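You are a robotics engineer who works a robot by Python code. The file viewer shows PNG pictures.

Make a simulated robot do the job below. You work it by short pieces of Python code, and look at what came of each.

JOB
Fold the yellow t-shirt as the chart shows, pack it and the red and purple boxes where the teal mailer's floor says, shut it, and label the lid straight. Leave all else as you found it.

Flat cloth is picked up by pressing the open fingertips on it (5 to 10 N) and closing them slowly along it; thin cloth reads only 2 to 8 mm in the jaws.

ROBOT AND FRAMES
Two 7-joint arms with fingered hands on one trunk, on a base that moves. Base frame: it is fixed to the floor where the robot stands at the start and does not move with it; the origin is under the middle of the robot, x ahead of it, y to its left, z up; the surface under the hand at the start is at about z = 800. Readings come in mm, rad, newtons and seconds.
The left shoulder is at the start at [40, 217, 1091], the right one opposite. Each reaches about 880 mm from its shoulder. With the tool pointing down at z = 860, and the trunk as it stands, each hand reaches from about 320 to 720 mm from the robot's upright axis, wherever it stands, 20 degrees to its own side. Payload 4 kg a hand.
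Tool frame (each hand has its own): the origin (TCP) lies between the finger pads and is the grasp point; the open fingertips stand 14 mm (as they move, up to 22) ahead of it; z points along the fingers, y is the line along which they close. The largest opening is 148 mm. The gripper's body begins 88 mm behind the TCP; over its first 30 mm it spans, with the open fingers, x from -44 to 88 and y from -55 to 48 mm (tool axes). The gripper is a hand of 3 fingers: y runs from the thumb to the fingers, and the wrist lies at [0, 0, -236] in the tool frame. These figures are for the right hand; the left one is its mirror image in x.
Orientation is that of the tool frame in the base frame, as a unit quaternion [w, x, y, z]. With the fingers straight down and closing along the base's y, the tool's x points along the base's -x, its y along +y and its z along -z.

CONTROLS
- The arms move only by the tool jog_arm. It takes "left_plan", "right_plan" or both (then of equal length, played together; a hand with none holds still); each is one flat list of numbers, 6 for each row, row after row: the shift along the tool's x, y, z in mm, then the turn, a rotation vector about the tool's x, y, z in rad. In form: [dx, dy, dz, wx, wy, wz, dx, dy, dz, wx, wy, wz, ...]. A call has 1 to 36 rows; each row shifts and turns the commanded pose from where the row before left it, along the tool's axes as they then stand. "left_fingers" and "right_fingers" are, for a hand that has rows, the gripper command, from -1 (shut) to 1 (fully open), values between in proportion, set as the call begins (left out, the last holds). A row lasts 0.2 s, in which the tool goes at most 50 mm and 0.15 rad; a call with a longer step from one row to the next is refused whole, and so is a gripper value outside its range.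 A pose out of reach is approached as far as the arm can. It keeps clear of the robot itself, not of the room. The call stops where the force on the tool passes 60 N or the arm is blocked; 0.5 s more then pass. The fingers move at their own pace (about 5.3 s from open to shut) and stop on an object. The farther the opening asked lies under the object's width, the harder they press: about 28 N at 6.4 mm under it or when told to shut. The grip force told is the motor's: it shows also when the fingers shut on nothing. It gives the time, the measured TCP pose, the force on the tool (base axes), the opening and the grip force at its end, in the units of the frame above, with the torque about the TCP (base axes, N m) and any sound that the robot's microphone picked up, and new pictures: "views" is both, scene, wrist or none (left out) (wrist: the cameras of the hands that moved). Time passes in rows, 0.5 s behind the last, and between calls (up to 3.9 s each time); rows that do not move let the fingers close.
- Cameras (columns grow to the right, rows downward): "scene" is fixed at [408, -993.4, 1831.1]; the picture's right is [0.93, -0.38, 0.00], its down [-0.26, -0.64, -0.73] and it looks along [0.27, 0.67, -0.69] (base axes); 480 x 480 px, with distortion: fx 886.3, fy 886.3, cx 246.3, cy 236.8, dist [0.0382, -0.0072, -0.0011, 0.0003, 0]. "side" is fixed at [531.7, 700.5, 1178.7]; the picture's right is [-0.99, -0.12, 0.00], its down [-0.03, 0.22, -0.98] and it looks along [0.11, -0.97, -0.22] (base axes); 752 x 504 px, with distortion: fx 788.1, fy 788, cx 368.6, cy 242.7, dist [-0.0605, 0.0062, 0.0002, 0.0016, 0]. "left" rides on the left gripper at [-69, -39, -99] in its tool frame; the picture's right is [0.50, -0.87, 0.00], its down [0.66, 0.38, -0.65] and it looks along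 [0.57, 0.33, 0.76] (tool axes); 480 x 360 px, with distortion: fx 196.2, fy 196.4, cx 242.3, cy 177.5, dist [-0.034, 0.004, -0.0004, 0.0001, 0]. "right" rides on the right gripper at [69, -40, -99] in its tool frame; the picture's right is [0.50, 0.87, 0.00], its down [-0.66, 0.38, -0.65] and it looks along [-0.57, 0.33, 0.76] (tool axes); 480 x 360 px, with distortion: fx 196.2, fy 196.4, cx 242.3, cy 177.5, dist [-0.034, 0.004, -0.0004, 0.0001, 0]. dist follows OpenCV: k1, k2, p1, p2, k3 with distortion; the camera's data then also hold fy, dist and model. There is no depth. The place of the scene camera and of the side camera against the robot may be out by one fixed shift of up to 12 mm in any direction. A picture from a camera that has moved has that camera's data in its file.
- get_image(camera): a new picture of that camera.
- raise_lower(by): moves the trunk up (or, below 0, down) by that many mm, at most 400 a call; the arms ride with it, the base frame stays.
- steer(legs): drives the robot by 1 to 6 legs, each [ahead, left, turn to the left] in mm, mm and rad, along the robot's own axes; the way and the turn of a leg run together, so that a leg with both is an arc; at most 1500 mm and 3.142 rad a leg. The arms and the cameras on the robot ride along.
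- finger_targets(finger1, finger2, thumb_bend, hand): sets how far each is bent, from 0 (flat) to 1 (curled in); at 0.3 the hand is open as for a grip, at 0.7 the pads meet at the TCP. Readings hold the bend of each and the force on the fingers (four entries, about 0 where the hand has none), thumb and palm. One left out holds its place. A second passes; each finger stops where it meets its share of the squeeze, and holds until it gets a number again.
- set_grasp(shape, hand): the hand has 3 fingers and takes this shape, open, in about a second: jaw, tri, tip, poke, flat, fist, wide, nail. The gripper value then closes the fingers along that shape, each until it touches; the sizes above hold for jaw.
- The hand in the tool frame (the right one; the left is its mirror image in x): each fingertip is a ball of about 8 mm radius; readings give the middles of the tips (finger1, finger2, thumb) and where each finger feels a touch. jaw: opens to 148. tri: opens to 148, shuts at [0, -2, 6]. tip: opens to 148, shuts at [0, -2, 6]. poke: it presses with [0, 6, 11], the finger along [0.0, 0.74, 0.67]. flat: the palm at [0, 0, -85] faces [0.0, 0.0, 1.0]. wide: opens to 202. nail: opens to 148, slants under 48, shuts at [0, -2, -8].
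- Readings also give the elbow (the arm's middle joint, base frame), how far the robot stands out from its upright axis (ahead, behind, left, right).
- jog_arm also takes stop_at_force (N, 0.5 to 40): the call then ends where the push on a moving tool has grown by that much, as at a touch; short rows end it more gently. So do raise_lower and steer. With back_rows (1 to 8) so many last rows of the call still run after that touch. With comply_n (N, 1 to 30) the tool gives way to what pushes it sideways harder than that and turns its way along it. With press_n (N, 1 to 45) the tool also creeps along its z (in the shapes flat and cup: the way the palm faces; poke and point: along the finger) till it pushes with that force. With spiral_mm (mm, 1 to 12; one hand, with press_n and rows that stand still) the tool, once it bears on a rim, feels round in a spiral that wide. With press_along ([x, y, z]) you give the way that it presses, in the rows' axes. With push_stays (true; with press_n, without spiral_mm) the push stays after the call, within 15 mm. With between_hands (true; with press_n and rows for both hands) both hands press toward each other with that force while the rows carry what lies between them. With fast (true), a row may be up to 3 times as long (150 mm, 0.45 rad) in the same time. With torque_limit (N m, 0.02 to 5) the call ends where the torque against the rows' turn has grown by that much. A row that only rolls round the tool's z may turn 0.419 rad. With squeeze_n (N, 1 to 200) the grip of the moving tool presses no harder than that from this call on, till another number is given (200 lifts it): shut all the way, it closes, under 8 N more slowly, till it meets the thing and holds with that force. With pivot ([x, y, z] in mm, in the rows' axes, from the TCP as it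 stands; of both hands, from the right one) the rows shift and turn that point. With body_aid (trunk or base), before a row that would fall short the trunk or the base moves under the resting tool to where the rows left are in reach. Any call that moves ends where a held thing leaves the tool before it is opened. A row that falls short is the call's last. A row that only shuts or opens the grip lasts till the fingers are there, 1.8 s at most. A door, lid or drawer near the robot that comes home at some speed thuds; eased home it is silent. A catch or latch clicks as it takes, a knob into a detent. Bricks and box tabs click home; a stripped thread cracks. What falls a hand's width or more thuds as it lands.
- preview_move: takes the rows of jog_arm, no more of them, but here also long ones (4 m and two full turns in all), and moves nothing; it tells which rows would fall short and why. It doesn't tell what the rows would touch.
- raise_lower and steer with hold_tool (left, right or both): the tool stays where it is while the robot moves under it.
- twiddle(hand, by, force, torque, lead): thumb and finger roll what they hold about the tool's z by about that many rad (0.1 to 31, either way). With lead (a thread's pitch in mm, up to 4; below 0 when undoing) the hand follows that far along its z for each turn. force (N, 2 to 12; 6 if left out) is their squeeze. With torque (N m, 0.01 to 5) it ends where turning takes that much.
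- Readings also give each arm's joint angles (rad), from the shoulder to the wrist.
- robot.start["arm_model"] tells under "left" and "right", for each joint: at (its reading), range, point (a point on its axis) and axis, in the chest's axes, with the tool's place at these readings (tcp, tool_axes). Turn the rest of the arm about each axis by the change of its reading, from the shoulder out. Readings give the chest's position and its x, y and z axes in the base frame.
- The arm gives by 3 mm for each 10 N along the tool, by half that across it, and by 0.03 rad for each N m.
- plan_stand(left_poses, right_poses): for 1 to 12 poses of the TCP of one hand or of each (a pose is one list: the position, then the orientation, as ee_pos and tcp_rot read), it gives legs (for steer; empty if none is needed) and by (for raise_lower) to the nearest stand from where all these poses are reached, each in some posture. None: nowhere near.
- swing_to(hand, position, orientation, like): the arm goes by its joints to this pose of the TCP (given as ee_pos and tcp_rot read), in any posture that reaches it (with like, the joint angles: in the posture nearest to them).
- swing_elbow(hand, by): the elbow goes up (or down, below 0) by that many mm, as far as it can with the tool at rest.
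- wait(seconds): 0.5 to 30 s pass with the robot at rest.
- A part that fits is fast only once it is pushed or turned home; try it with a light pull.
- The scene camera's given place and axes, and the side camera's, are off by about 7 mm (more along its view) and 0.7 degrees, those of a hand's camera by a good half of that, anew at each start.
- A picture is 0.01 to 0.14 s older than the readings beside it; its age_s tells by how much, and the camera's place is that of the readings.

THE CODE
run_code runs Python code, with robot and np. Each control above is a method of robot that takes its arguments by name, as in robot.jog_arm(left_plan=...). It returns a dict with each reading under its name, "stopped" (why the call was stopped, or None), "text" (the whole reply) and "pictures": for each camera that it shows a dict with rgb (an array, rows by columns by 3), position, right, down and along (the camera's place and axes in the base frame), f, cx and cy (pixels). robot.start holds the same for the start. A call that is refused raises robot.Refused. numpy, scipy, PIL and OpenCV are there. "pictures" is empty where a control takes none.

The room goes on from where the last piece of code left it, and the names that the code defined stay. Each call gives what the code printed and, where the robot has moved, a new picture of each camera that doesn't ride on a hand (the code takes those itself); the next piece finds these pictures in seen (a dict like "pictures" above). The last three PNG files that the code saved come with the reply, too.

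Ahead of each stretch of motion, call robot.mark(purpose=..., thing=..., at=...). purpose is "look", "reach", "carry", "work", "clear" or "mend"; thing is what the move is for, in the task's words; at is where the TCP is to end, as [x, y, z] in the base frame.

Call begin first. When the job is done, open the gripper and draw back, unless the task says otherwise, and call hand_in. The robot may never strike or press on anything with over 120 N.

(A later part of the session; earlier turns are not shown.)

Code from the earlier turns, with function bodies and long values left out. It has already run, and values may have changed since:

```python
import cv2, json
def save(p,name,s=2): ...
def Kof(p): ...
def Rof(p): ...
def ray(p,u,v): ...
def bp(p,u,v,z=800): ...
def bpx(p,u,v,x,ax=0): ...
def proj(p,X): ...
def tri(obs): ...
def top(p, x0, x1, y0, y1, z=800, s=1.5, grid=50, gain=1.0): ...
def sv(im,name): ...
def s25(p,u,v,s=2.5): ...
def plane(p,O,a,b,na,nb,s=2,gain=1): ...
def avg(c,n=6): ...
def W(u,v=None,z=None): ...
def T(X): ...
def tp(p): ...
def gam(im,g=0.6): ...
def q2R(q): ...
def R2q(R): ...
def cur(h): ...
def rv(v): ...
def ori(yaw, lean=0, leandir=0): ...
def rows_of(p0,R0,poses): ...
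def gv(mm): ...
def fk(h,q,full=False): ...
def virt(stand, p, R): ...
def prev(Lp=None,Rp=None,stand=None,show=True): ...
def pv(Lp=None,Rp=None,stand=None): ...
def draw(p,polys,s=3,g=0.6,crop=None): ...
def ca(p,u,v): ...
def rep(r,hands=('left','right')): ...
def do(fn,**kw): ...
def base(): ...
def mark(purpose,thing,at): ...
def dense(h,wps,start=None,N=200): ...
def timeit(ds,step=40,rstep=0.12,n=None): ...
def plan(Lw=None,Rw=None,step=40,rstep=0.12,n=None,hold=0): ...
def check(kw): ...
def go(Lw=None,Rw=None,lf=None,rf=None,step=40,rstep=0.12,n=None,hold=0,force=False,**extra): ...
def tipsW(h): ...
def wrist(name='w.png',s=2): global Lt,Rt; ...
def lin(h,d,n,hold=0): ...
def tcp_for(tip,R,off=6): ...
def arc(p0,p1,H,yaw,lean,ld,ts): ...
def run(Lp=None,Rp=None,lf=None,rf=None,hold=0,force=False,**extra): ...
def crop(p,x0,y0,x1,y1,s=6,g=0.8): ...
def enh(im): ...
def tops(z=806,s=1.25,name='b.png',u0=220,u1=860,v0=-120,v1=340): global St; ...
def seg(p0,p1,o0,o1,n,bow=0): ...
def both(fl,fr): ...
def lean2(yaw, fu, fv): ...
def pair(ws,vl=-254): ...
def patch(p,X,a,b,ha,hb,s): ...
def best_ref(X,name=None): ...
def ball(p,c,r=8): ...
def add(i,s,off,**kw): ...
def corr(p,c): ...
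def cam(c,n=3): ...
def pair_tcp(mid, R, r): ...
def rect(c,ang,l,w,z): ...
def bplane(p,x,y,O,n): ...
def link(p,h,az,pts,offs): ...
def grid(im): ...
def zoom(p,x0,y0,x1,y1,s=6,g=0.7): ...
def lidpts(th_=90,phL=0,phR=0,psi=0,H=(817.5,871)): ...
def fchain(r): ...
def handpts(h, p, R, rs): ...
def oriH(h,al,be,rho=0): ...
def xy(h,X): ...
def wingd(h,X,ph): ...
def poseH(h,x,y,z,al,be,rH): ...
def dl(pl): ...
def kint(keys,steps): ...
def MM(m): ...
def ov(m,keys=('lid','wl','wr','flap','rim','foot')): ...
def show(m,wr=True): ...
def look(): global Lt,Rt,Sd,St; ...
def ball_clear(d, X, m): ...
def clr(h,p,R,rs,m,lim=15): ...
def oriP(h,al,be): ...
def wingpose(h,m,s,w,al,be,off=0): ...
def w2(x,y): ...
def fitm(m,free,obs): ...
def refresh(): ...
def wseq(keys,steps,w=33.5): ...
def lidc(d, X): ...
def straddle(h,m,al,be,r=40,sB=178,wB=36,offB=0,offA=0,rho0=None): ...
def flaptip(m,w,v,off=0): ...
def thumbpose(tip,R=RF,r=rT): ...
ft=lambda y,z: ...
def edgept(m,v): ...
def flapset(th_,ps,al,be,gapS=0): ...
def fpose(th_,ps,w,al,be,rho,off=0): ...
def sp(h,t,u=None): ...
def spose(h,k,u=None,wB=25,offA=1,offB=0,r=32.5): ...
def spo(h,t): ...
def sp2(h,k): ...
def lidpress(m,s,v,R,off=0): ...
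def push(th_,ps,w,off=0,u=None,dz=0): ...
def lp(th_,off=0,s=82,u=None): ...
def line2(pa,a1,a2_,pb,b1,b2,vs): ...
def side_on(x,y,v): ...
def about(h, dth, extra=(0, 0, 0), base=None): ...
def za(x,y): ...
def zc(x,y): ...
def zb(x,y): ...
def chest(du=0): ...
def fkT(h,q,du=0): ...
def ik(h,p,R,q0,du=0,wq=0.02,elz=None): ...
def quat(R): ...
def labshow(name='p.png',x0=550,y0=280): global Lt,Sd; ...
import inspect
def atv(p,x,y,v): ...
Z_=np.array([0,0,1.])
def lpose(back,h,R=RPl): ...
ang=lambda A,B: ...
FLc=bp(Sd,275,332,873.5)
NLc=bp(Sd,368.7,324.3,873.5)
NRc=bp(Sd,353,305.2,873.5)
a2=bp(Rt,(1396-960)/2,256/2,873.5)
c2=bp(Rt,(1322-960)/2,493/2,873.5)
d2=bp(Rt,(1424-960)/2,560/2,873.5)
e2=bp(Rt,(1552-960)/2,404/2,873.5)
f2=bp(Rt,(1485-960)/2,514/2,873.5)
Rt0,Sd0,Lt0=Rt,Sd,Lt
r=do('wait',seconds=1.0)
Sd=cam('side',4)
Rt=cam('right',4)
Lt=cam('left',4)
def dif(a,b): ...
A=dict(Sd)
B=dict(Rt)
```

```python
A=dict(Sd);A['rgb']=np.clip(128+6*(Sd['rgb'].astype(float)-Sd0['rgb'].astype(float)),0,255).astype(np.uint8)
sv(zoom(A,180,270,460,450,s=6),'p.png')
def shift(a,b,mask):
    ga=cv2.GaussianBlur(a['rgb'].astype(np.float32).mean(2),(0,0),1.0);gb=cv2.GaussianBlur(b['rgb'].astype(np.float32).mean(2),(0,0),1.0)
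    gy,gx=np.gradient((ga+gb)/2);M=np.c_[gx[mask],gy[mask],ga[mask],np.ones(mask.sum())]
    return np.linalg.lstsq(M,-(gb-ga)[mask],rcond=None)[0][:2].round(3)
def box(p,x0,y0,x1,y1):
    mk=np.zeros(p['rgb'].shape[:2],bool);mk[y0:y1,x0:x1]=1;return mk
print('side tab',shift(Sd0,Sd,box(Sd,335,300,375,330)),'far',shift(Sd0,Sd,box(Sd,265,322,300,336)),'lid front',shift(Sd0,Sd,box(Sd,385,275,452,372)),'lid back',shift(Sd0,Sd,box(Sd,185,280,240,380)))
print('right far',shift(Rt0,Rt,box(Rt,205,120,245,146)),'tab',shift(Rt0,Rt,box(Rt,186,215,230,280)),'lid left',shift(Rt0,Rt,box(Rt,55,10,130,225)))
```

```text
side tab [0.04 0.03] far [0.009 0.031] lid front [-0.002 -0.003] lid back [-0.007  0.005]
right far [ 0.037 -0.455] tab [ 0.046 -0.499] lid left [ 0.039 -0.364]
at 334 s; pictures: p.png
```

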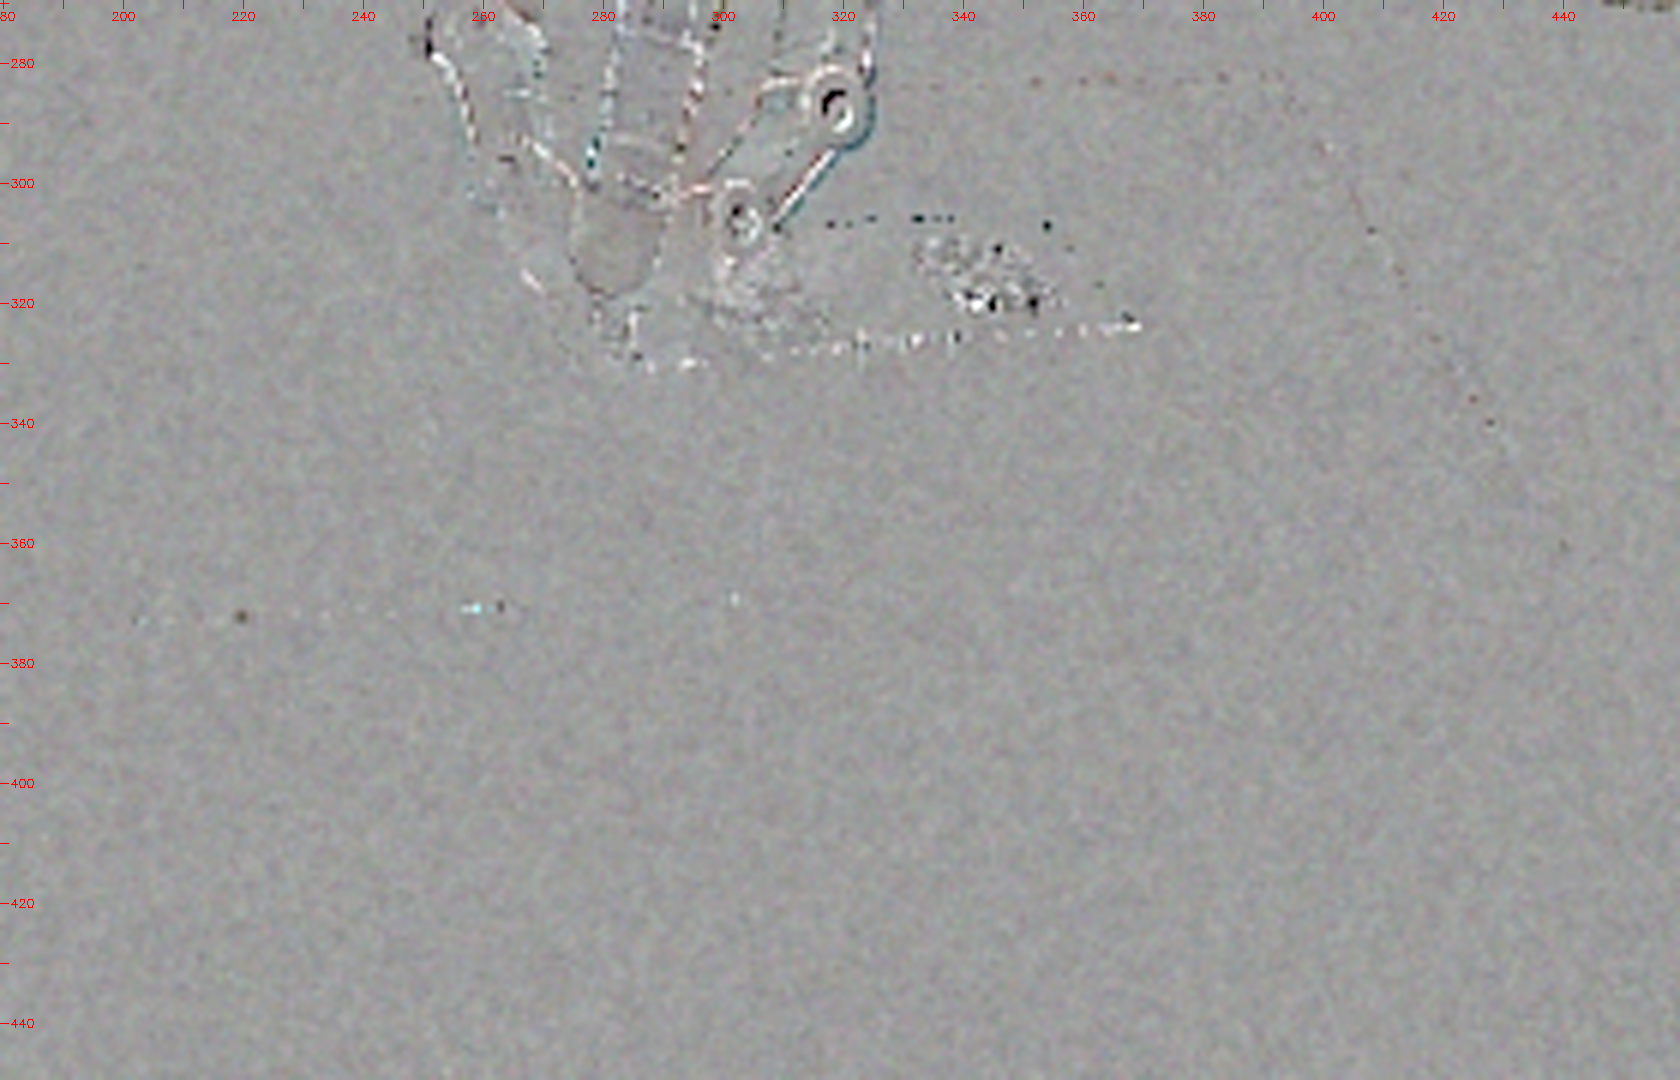

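```python
p,R=cur('right');C=np.array([680.7,-343.9,p[2]])
Rp=[]
for k in np.linspace(0,1,7)[1:]:
    Q=rv(Z_*np.radians(-8.3*k));Rp.append((C+Q@(p-C),Q@R))
mark('mend','label',Rp[-1][0])
r=run(None,Rp,press_n=6,press_along=[float(x) for x in R.T@np.array([0,0,-1.])],push_stays=True)
print(r['right_ft_torque'])
Sd1,Rt1,Lt1=Sd,Rt,Lt
Sd=cam('side',4);Rt=cam('right',4);Lt=cam('left',4)
sv(np.hstack([top(Rt,500,800,-520,-170,873.5,1.8,gain=2.0),top(Sd,500,800,-520,-170,873.5,1.8,gain=1.1),top(Lt,500,800,-520,-170,873.5,1.8,gain=1.1)]),'p.png')
sv(np.hstack([zoom(Sd1,255,295,385,345,s=7),zoom(Sd,255,295,385,345,s=7)]),'w.png')
```

```text
t 335.4 stopped None
left p [ 499.8 -271.1  974.6] z [ 0.87  0.03 -0.5 ] y [-0.5  -0.02 -0.87] F [-0.6  1.1  0.3] w 18.6 gf 0.0 ff [0.0, 0.0, 0.0, 0.0, 0.0, 0.0] elb [ 361.   -8. 1102.]
right p [ 685.3 -343.2  885.2] z [ 0.29  0.46 -0.84] y [-0.03 -0.87 -0.49] F [ 0.8 -1.6  6.8] w 4.2 gf 2.9 ff [0.0, 8.8, 0.1, 0.1, 0.0, 0.1] elb [ 368. -586. 1110.]
  > right_still pressing with: 6
  > right_touch: [-, [-5.2, 5.5, 7.1], -]
  > right joints allow a turn about the tool's z of: [4.363, -1.745]
[0.06, 0.2, 0.16]
at 335 s; pictures: scene, side, p.png, w.png
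```

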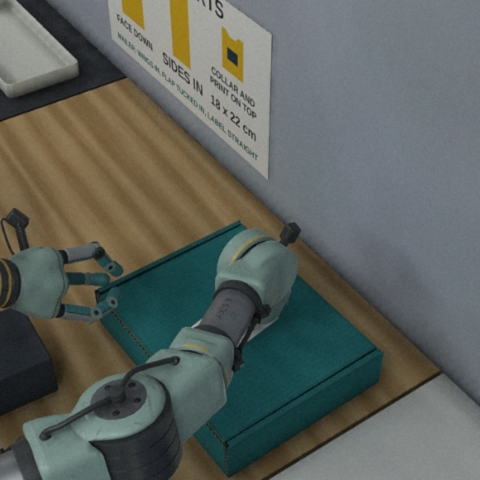

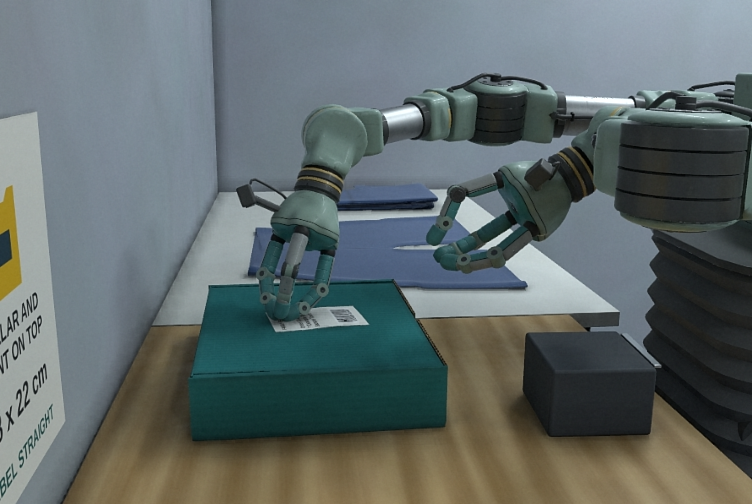

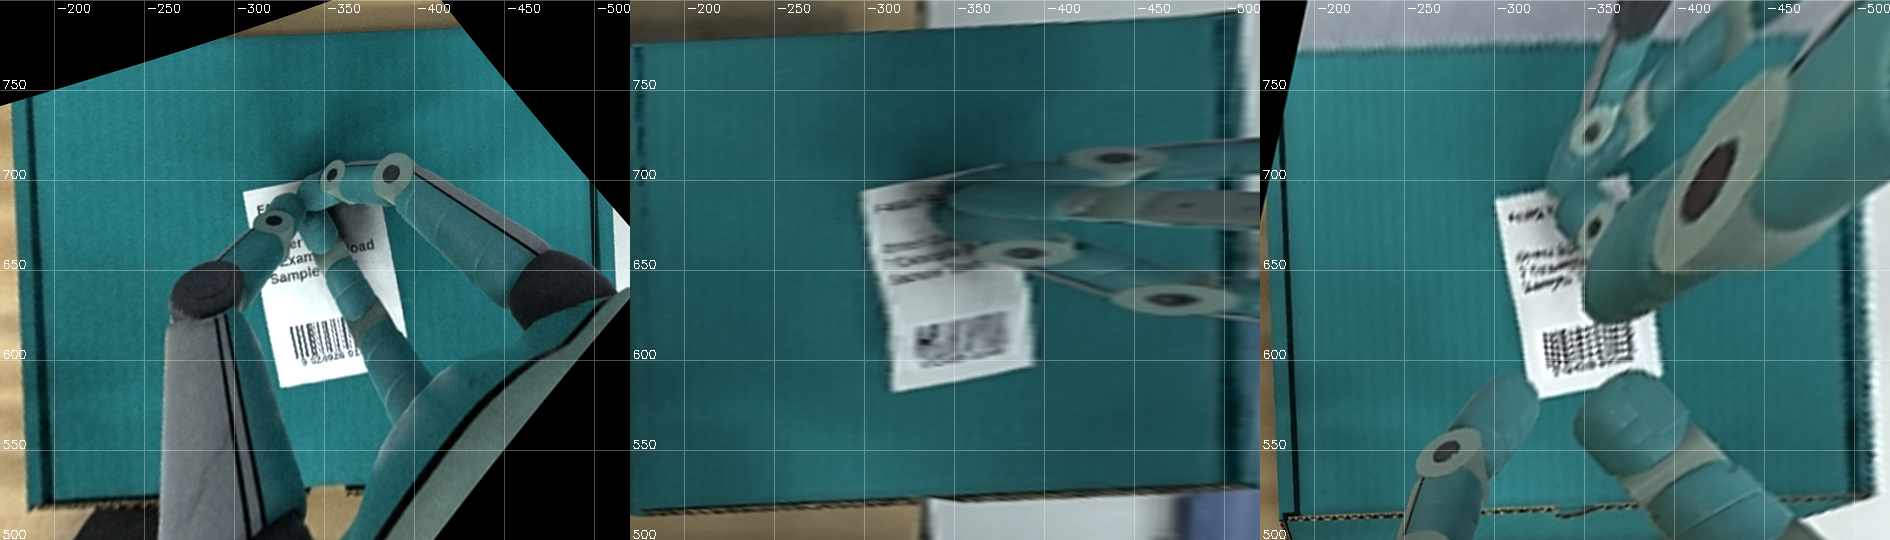

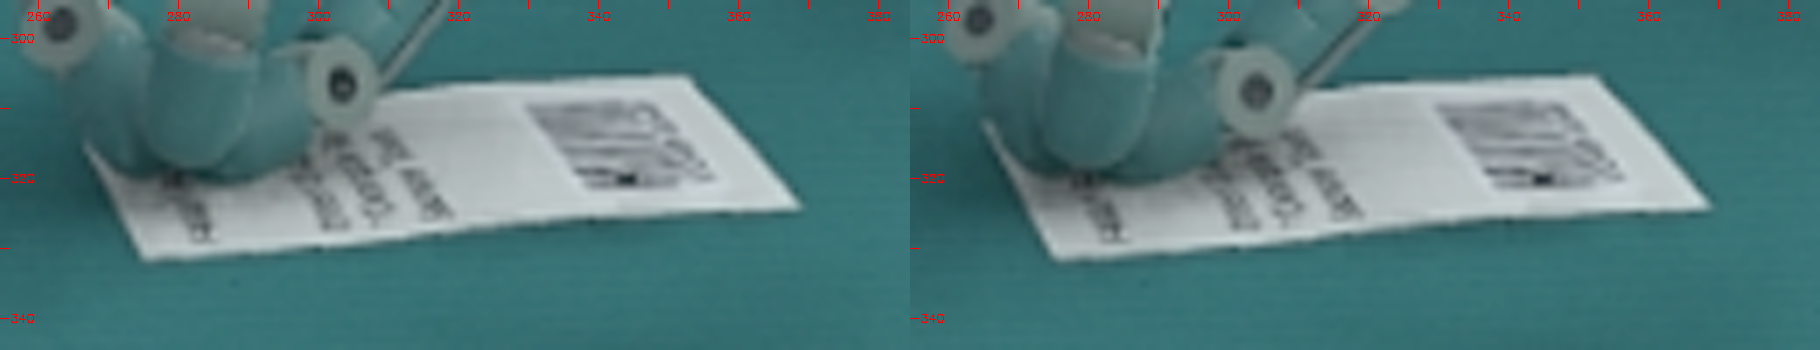

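```python
p,R=cur('right')
r=do('jog_arm',right_plan=[0.]*6*4,press_n=2,press_along=[float(x) for x in R.T@np.array([0,0,-1.])],push_stays=True)
Sd2=Sd
Sd=cam('side',4);Rt=cam('right',4);Lt=cam('left',4)
sv(np.vstack([zoom(Sd2,255,295,385,345,s=12),zoom(Sd,255,295,385,345,s=12)]),'w.png')
def edge(p,xs,y0,y1):
    g=p['rgb'][...,0].astype(float);o=[]
    for x in xs:
        c=g[y0:y1,x-1:x+2].mean(1);lo=c[-3:].mean();i=np.where(c>(lo+c.max())/2)[0][-1]
        hi=c[i-2:i].max();o.append(y0+i-2+np.clip((c[i-1:i+4]-lo)/(hi-lo),0,1).sum()+0.5)
    return np.round(o,2)
xs=range(279,367,6)
print(list(xs));print(edge(Sd2,xs,318,340));print(edge(Sd,xs,318,340))
```

```text
t 336.5 stopped None
left p [ 500.1 -270.9  974.4] z [ 0.87  0.03 -0.5 ] y [-0.5  -0.02 -0.87] F [-1.   1.2 -0.1] w 18.6 gf 0.0 ff [0.1, 0.0, 0.0, 0.1, 0.1, 0.0] elb [ 361.   -8. 1102.]
right p [ 685.2 -342.9  885.7] z [ 0.29  0.46 -0.84] y [-0.03 -0.87 -0.49] F [ 2.3 -1.3  3.5] w 3.4 gf 3.3 ff [0.1, 6.1, 0.0, 0.0, 0.0, 0.0] elb [ 368. -587. 1111.]
  > left_mean force: [-1.11, 1.09, 0.11]
  > right_mean force: [1.84, -1.18, 4.43]
  > right_still pressing with: 2
  > right_touch: [-, [-3.8, 4.7, 6.7], -]
  > right joints allow a turn about the tool's z of: [4.363, -1.745]
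[279, 285, 291, 297, 303, 309, 315, 321, 327, 333, 339, 345, 351, 357, 363]
[331.22 331.01 330.43 329.93 329.68 328.97 328.15 327.29 326.4  325.92
 325.35 325.21 324.94 324.66 324.6 ]
[331.24 331.03 330.48 329.92 329.68 329.07 328.35 327.79 327.12 326.6
 326.2  325.6  325.39 324.9  324.72]
at 337 s; pictures: scene, side, w.png
```

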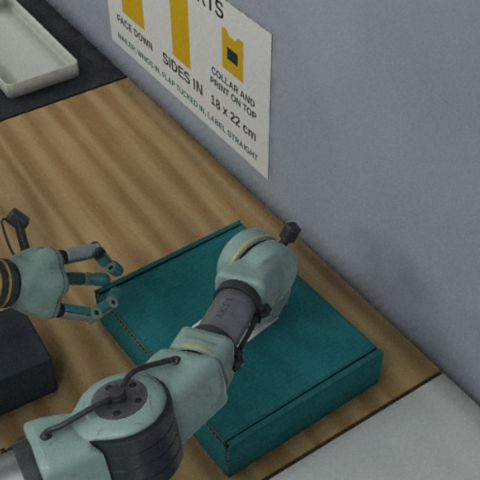

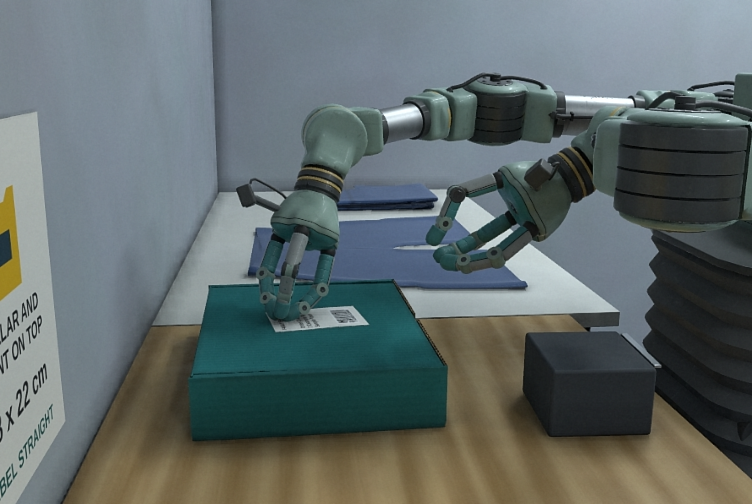

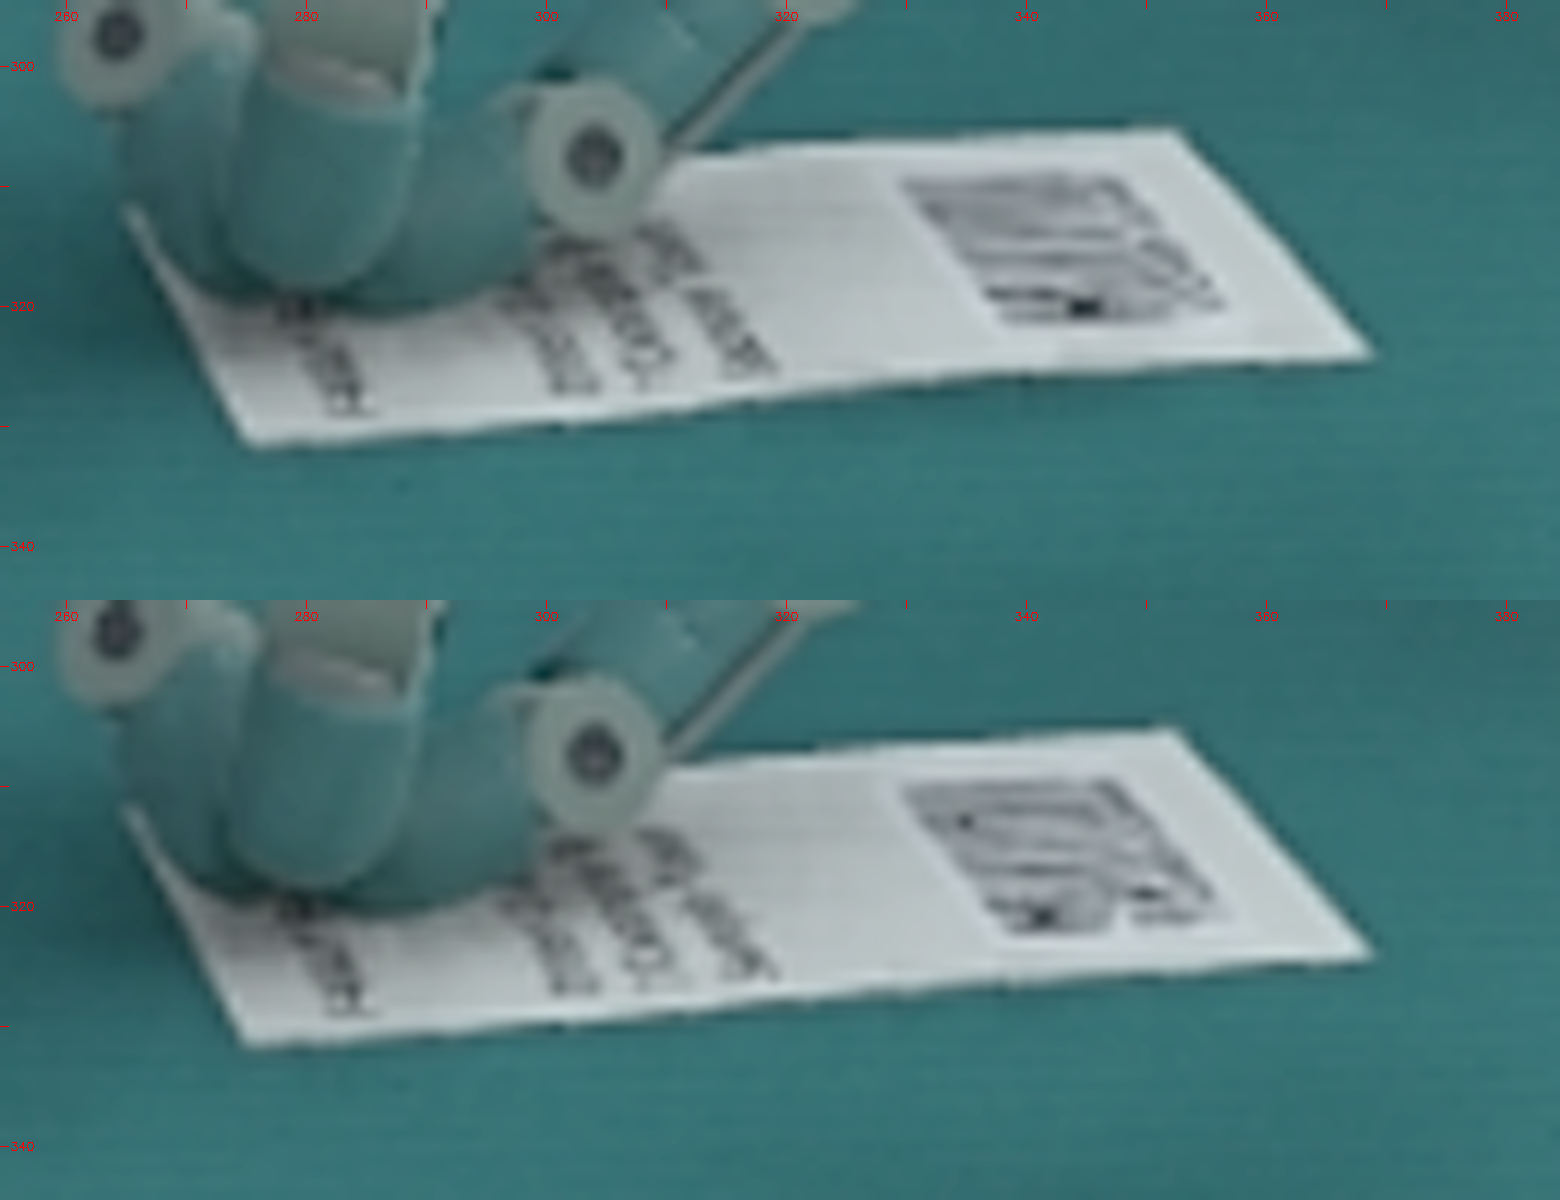

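```python
p,R=cur('right');t2=tipsW('right')[1];print(t2)
off=p-(p+R@np.array([-6.5,3.8,5.8]))
tgt=np.array([605,-408.5,0])+off;tgt[2]=889
mark('mend','label',tgt)
r=go(None,[(p+[0,0,9],R),((p+tgt)/2+[0,0,12],R),(tgt+[0,0,7],R),(tgt,R)],step=22)
print(tipsW('right'))
Sd=cam('side',4);Rt=cam('right',4);Lt=cam('left',4)
sv(np.hstack([top(Rt,500,800,-520,-170,872.5,1.8,gain=2.0),top(Sd,500,800,-520,-170,872.5,1.8,gain=1.1),top(Lt,500,800,-520,-170,872.5,1.8,gain=1.1)]),'p.png')
sv(np.hstack([zoom(Sd,255,280,385,345,s=8),zoom(Rt,130,60,330,233,s=3,g=0.7)[:520] if zoom(Rt,130,60,330,233,s=3,g=0.7).shape[0]>=520 else np.pad(zoom(Rt,130,60,330,233,s=3,g=0.7),((0,1),(0,0),(0,0)))]),'w.png')
print(edge(Sd,xs,318,340))
```

```text
[ 680.37667075 -343.33661069  879.10807114]
rows 8
t 338.6 stopped None
left p [ 500.4 -271.4  974.2] z [ 0.87  0.03 -0.5 ] y [-0.5  -0.02 -0.87] F [-1.   1.1  0.2] w 18.6 gf 0.0 ff [0.1, 0.1, 0.1, 0.0, 0.0, 0.0] elb [ 361.   -8. 1102.]
right p [ 608.4 -409.7  889. ] z [ 0.29  0.46 -0.84] y [-0.03 -0.87 -0.49] F [ 1.6 -0.8  1.3] w 7.0 gf 2.8 ff [0.0, 0.0, 0.0, 0.0, 0.0, 0.0] elb [ 328. -702. 1133.]
  > right joints allow a turn about the tool's z of: [4.014, -1.92]
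[[ 613.30083171 -410.03521507  884.70173265]
 [ 601.38659978 -410.7426469   879.57331986]
 [ 610.35588762 -398.29582696  890.95745571]]
[331.22 330.88 330.48 329.88 329.67 329.08 328.59 327.8  327.48 327.06
 326.37 326.19 325.44 325.25 324.68]
at 339 s; pictures: scene, side, p.png, w.png
```

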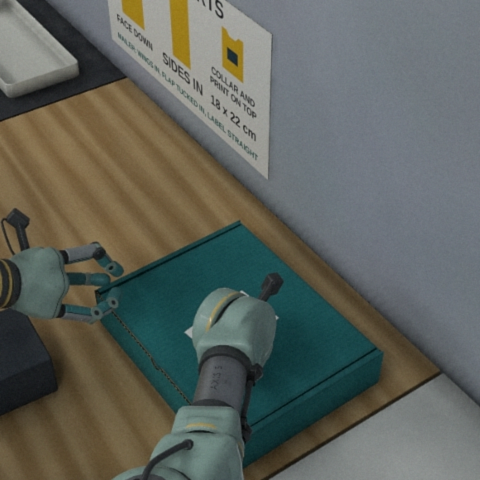

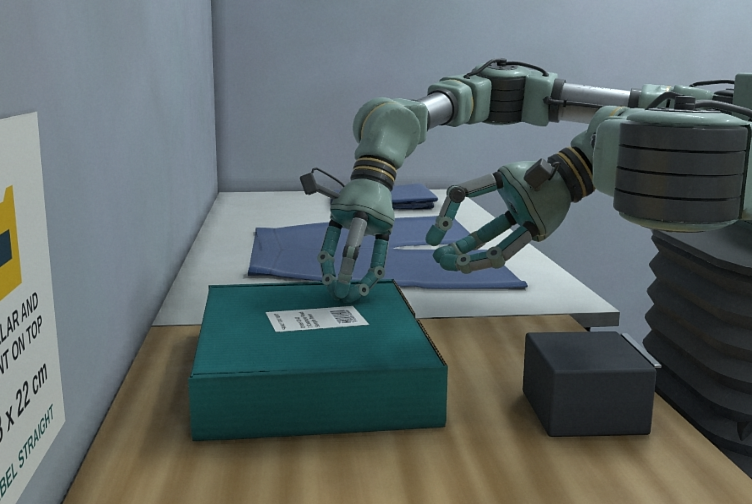

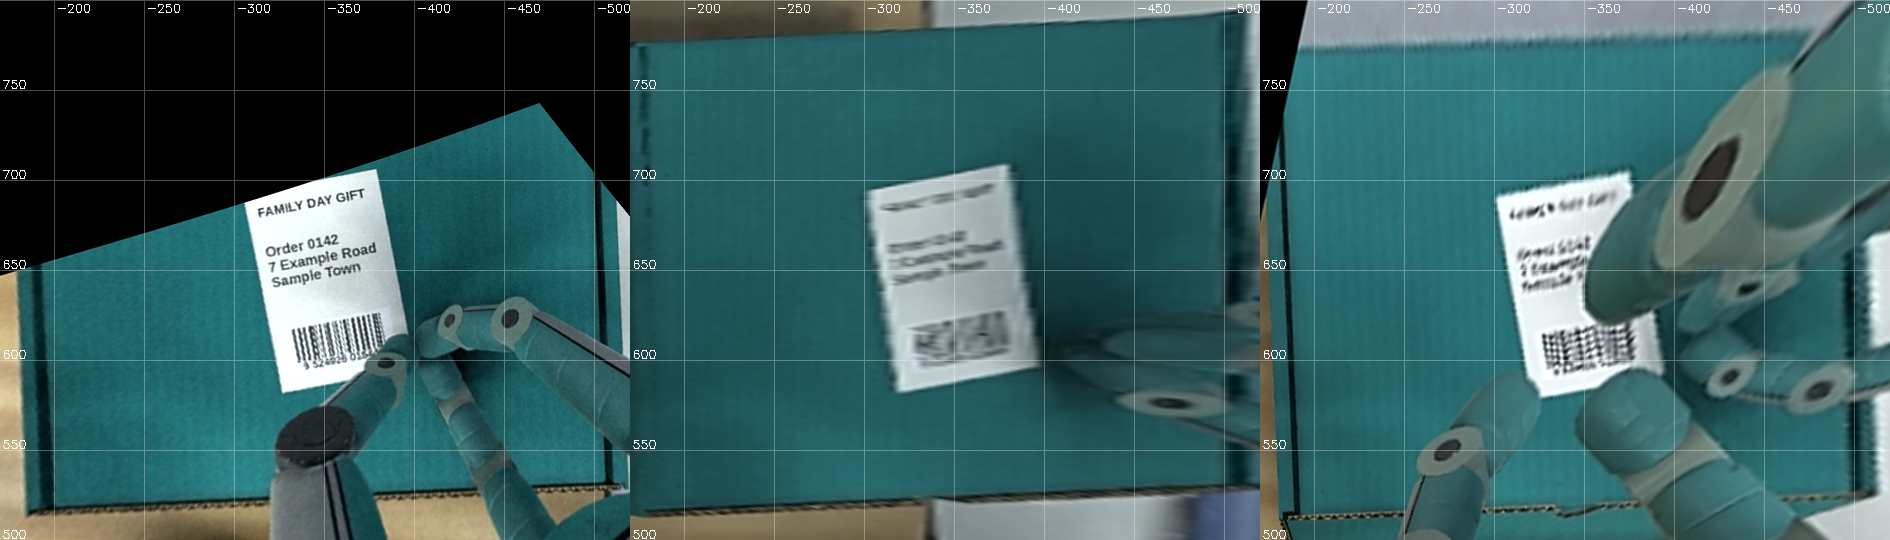

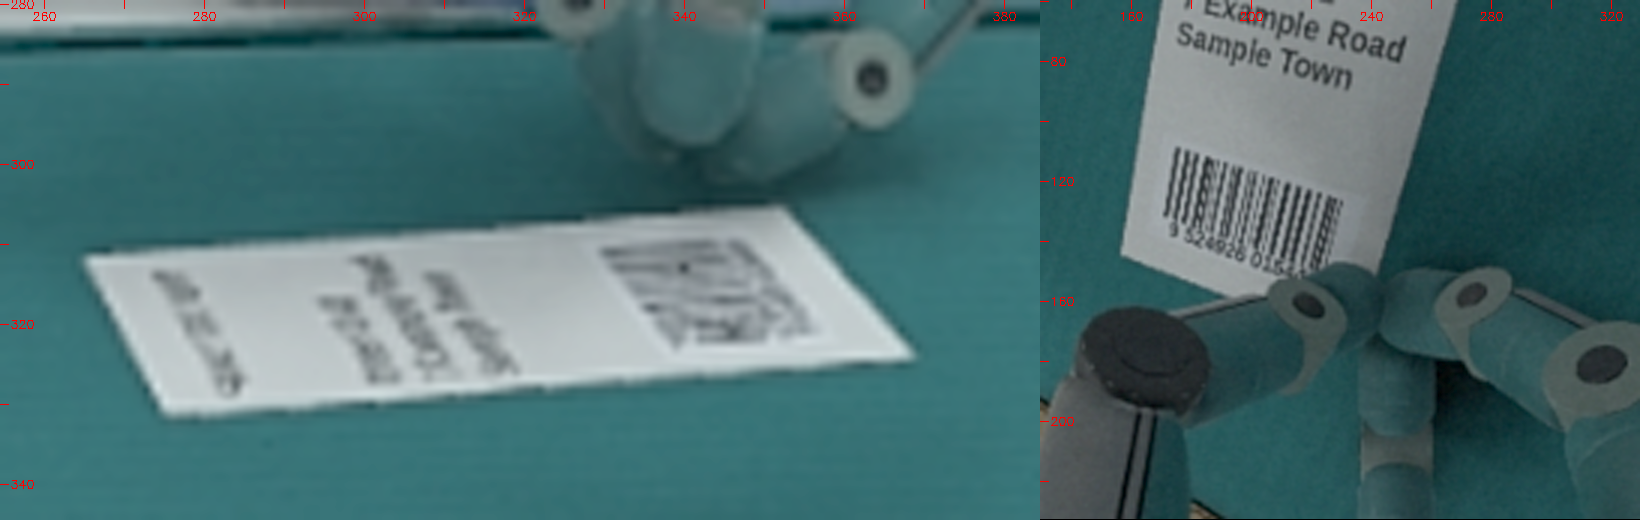

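```python
p,R=cur('right')
r=run(None,[(p+[1.2,1.2,-0.8],R),(p+[2.5,2.5,-1.5],R)],hold=1)
print(tipsW('right'),r['right_finger forces'],r.get('right_touch'))
```

```text
t 340.3 stopped None
left p [ 500.1 -271.5  974.4] z [ 0.87  0.03 -0.5 ] y [-0.5  -0.02 -0.87] F [-0.8  1.2 -0.1] w 18.6 gf 0.0 ff [0.2, 0.0, 0.0, 0.1, 0.0, 0.0] elb [ 361.   -8. 1102.]
right p [ 611.1 -407.3  887.1] z [ 0.29  0.46 -0.84] y [-0.03 -0.87 -0.49] F [ 0.9 -1.   1.1] w 4.0 gf 3.2 ff [0.0, 0.0, 0.0, 0.0, 0.1, 0.0] elb [ 330. -698. 1131.]
  > right joints allow a turn about the tool's z of: [4.014, -1.92]
[[ 616.40620335 -408.16732245  881.47287654]
 [ 604.39560609 -408.87272745  877.98175103]
 [ 612.46130539 -396.33169013  888.02997863]] [0.0, 0.0, 0.0, 0.0, 0.1, 0.0] None
at 340 s; pictures: scene, side
```

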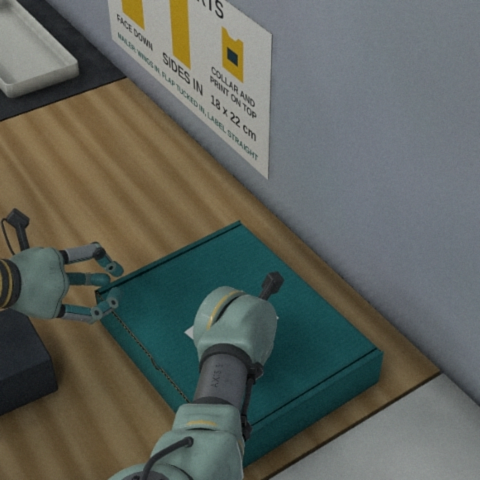

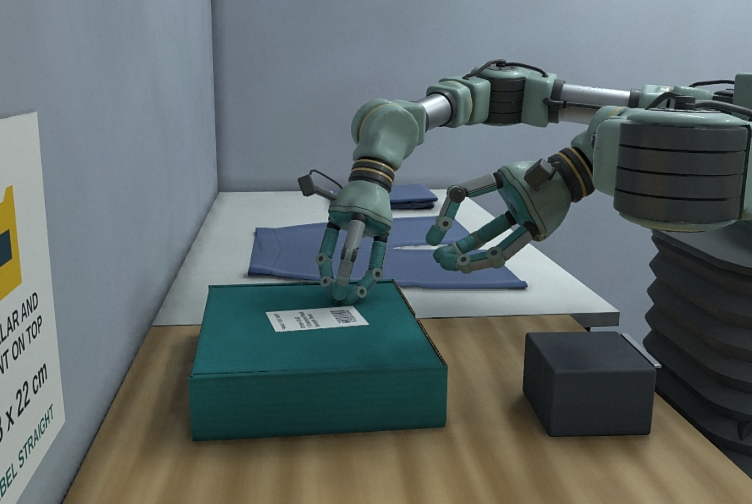

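```python
p,R=cur('right')
r=run(None,[(p+[0.3,0.6,-0.8],R),(p+[0.6,1.2,-1.5],R)],hold=1)
print(tipsW('right'),r['right_finger forces'],r.get('right_touch'))
```

```text
t 341.0 stopped None
left p [ 500.  -271.6  974.5] z [ 0.87  0.03 -0.5 ] y [-0.5  -0.02 -0.87] F [-1.   1.4  0.2] w 18.6 gf 0.1 ff [0.0, 0.0, 0.0, 0.0, 0.0, 0.0] elb [ 361.   -8. 1102.]
right p [ 611.5 -406.4  886.6] z [ 0.29  0.46 -0.84] y [-0.03 -0.87 -0.49] F [ 0.5 -1.9  3.1] w 3.8 gf 3.2 ff [0.1, 0.0, 0.0, 0.0, 0.0, 0.1] elb [ 331. -697. 1131.]
  > right joints allow a turn about the tool's z of: [4.014, -1.92]
[[ 616.80974456 -407.23075718  880.97287654]
 [ 604.84676678 -408.52200104  877.2959414 ]
 [ 612.8648466  -395.39512487  887.52997863]] [0.1, 0.0, 0.0, 0.0, 0.0, 0.1] None
at 341 s; pictures: scene, side
```

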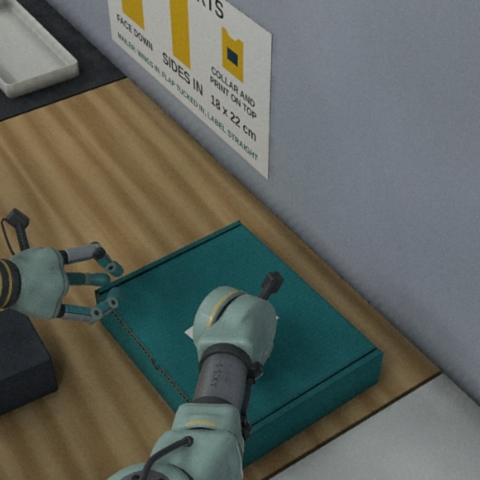

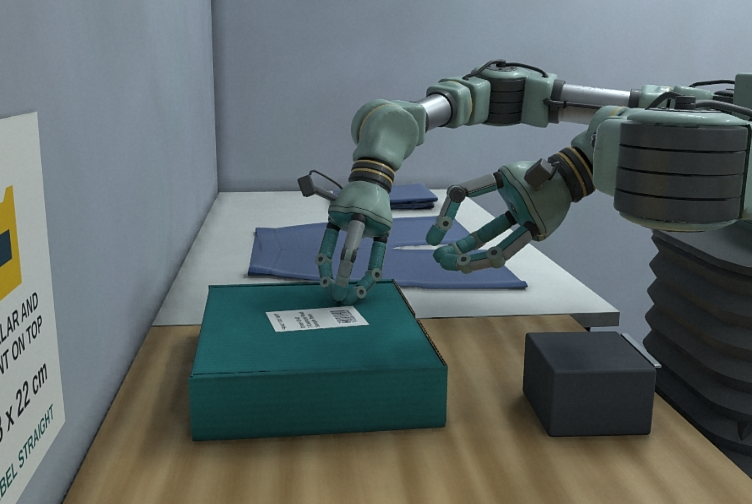

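```python
p,R=cur('right');D_=np.array([-0.05,1,0])
r=run(None,[(p+D_*k+[0,0,0.4],R) for k in (1.5,4,7,9.5,11)],hold=1)
print(tipsW('right'),r['right_finger forces'],r.get('right_touch'))
Sd3=Sd
Sd=cam('side',4);Rt=cam('right',4);Lt=cam('left',4)
sv(np.hstack([top(Rt,500,800,-520,-170,872.5,1.8,gain=2.0),top(Sd,500,800,-520,-170,872.5,1.8,gain=1.1),top(Lt,500,800,-520,-170,872.5,1.8,gain=1.1)]),'p.png')
sv(np.vstack([zoom(Sd3,255,285,385,340,s=10),zoom(Sd,255,285,385,340,s=10)]),'w.png')
print(edge(Sd,xs,318,340))
```

```text
t 342.3 stopped None
left p [ 500.1 -271.5  974.4] z [ 0.87  0.03 -0.5 ] y [-0.5  -0.02 -0.87] F [-0.6  1.5 -0.2] w 18.6 gf 0.1 ff [0.0, 0.0, 0.1, 0.0, 0.0, 0.1] elb [ 361.   -8. 1102.]
right p [ 611.3 -395.7  886.5] z [ 0.29  0.46 -0.84] y [-0.03 -0.87 -0.49] F [ 1.4 -2.1  2.8] w 3.7 gf 3.3 ff [0.0, 0.0, 0.0, 0.0, 0.0, 0.0] elb [ 335. -691. 1132.]
  > right joints allow a turn about the tool's z of: [4.014, -1.92]
[[ 617.761078   -395.86445985  880.57660465]
 [ 604.6582428  -397.85395988  877.19909087]
 [ 612.68093563 -384.72310599  887.42440631]] [0.0, 0.0, 0.0, 0.0, 0.0, 0.0] None
[331.22 330.92 330.47 329.87 329.7  329.11 328.59 327.78 327.51 327.07
 326.41 326.24 325.43 325.27 324.71]
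at 342 s; pictures: scene, side, p.png, w.png
```

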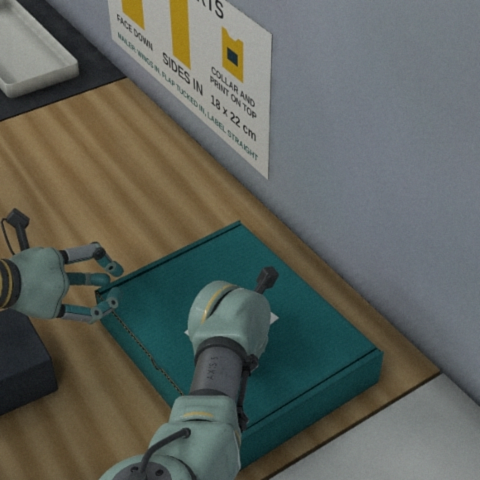

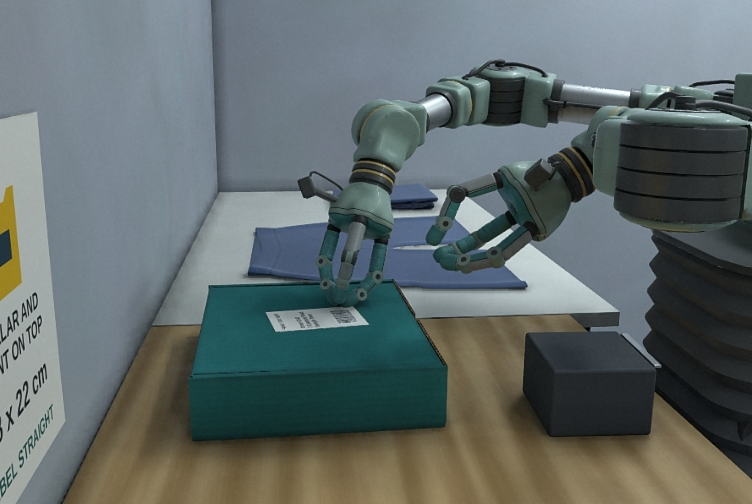

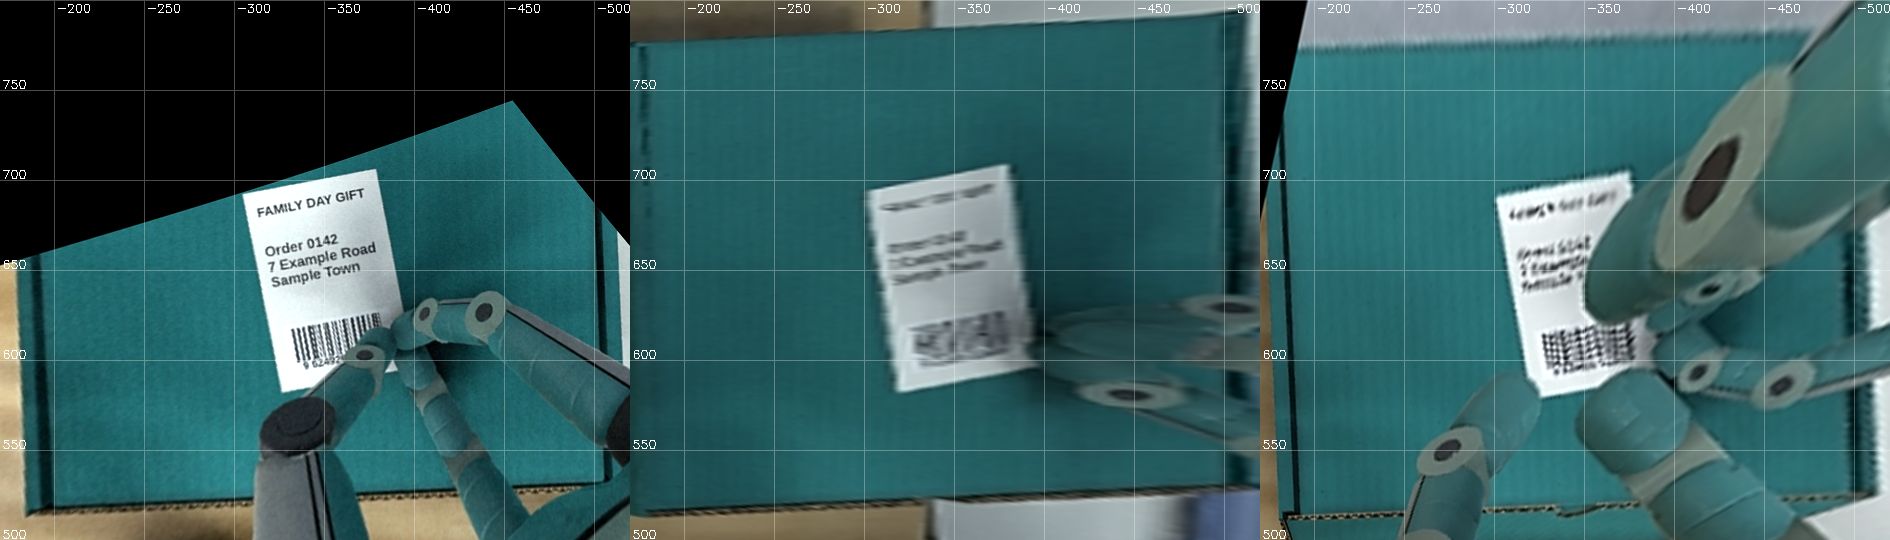

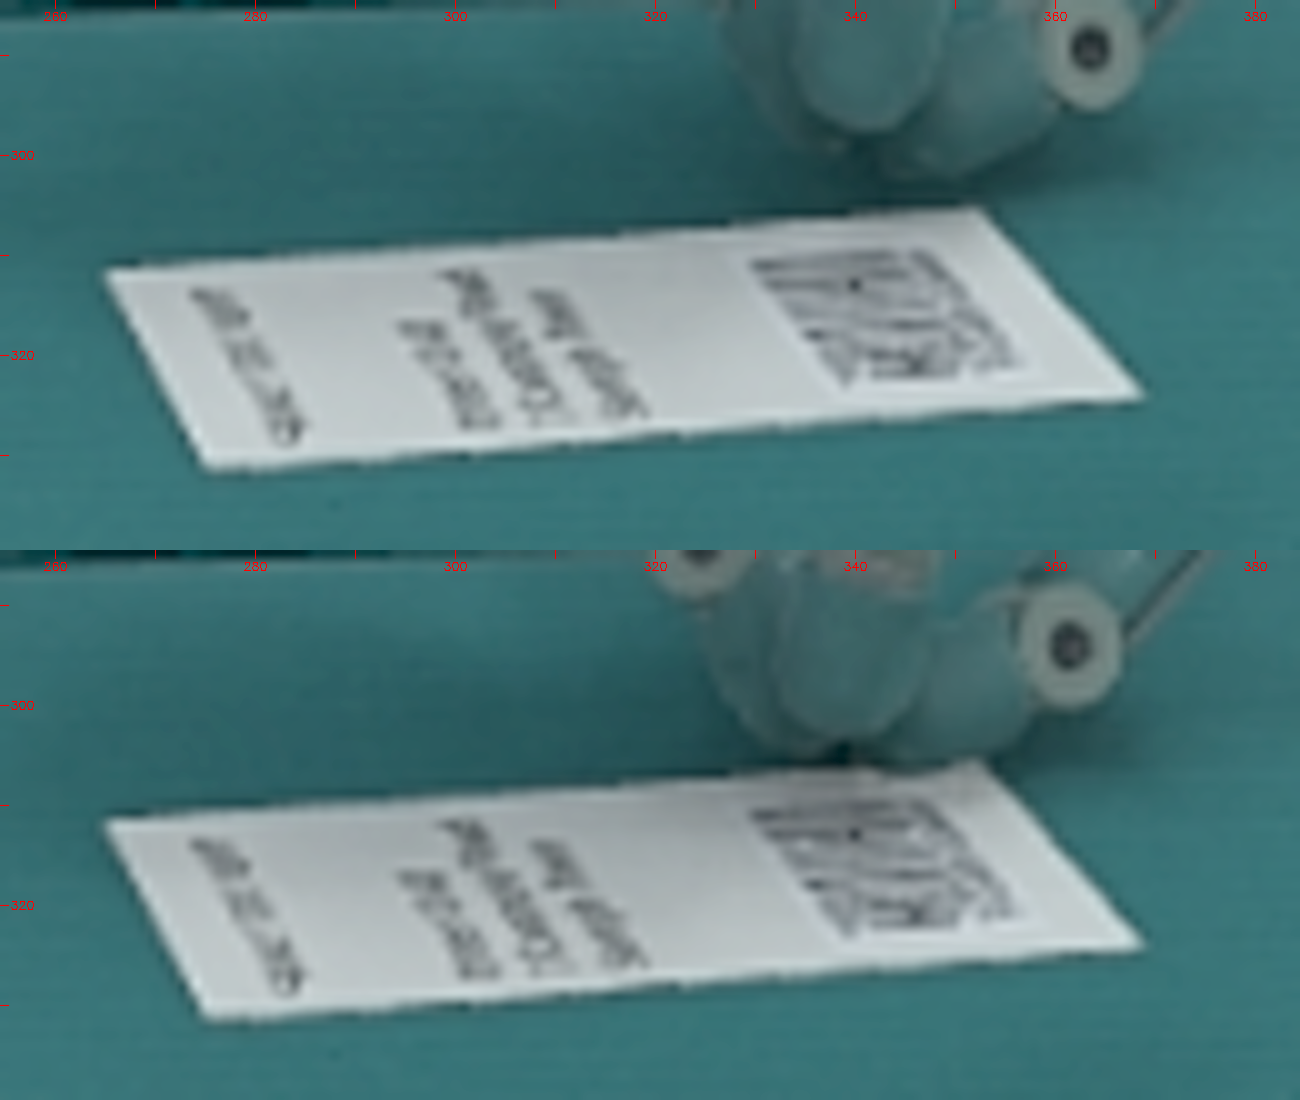

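```python
p,R=cur('right')
r=run(None,[(p+D_*k+[0,0,0.1],R) for k in (1,2.5,4,5.5,7)],hold=1)
print(tipsW('right'),r['right_finger forces'],r.get('right_touch'))
Sd3=Sd
Sd=cam('side',4);Rt=cam('right',4);Lt=cam('left',4)
sv(np.hstack([top(Rt,500,800,-520,-170,872.5,1.8,gain=2.0),top(Sd,500,800,-520,-170,872.5,1.8,gain=1.1),top(Lt,500,800,-520,-170,872.5,1.8,gain=1.1)]),'p.png')
sv(np.vstack([zoom(Sd3,255,285,385,340,s=10),zoom(Sd,255,285,385,340,s=10)]),'w.png')
print(edge(Sd,xs,318,340))
```

```text
t 343.7 stopped None
left p [ 500.1 -271.4  974.4] z [ 0.87  0.03 -0.5 ] y [-0.5  -0.02 -0.87] F [-0.7  1.6  0.2] w 18.6 gf 0.0 ff [0.0, 0.1, 0.0, 0.0, 0.1, 0.1] elb [ 361.   -8. 1102.]
right p [ 610.9 -387.9  886.7] z [ 0.29  0.46 -0.84] y [-0.03 -0.87 -0.49] F [ 1.1 -1.6  2.5] w 4.2 gf 3.0 ff [0.0, 0.0, 0.1, 0.0, 0.1, 0.1] elb [ 337. -685. 1132.]
  > right joints allow a turn about the tool's z of: [4.014, -2.094]
[[ 617.38491165 -388.0147147   880.77660465]
 [ 604.28207645 -390.00421473  877.39909087]
 [ 612.30476927 -376.87336084  887.62440631]] [0.0, 0.0, 0.1, 0.0, 0.1, 0.1] None
[331.23 330.94 330.5  329.85 329.72 329.09 328.58 327.77 327.49 327.06
 326.45 326.26 325.48 325.25 324.71]
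at 344 s; pictures: scene, side, p.png, w.png
```

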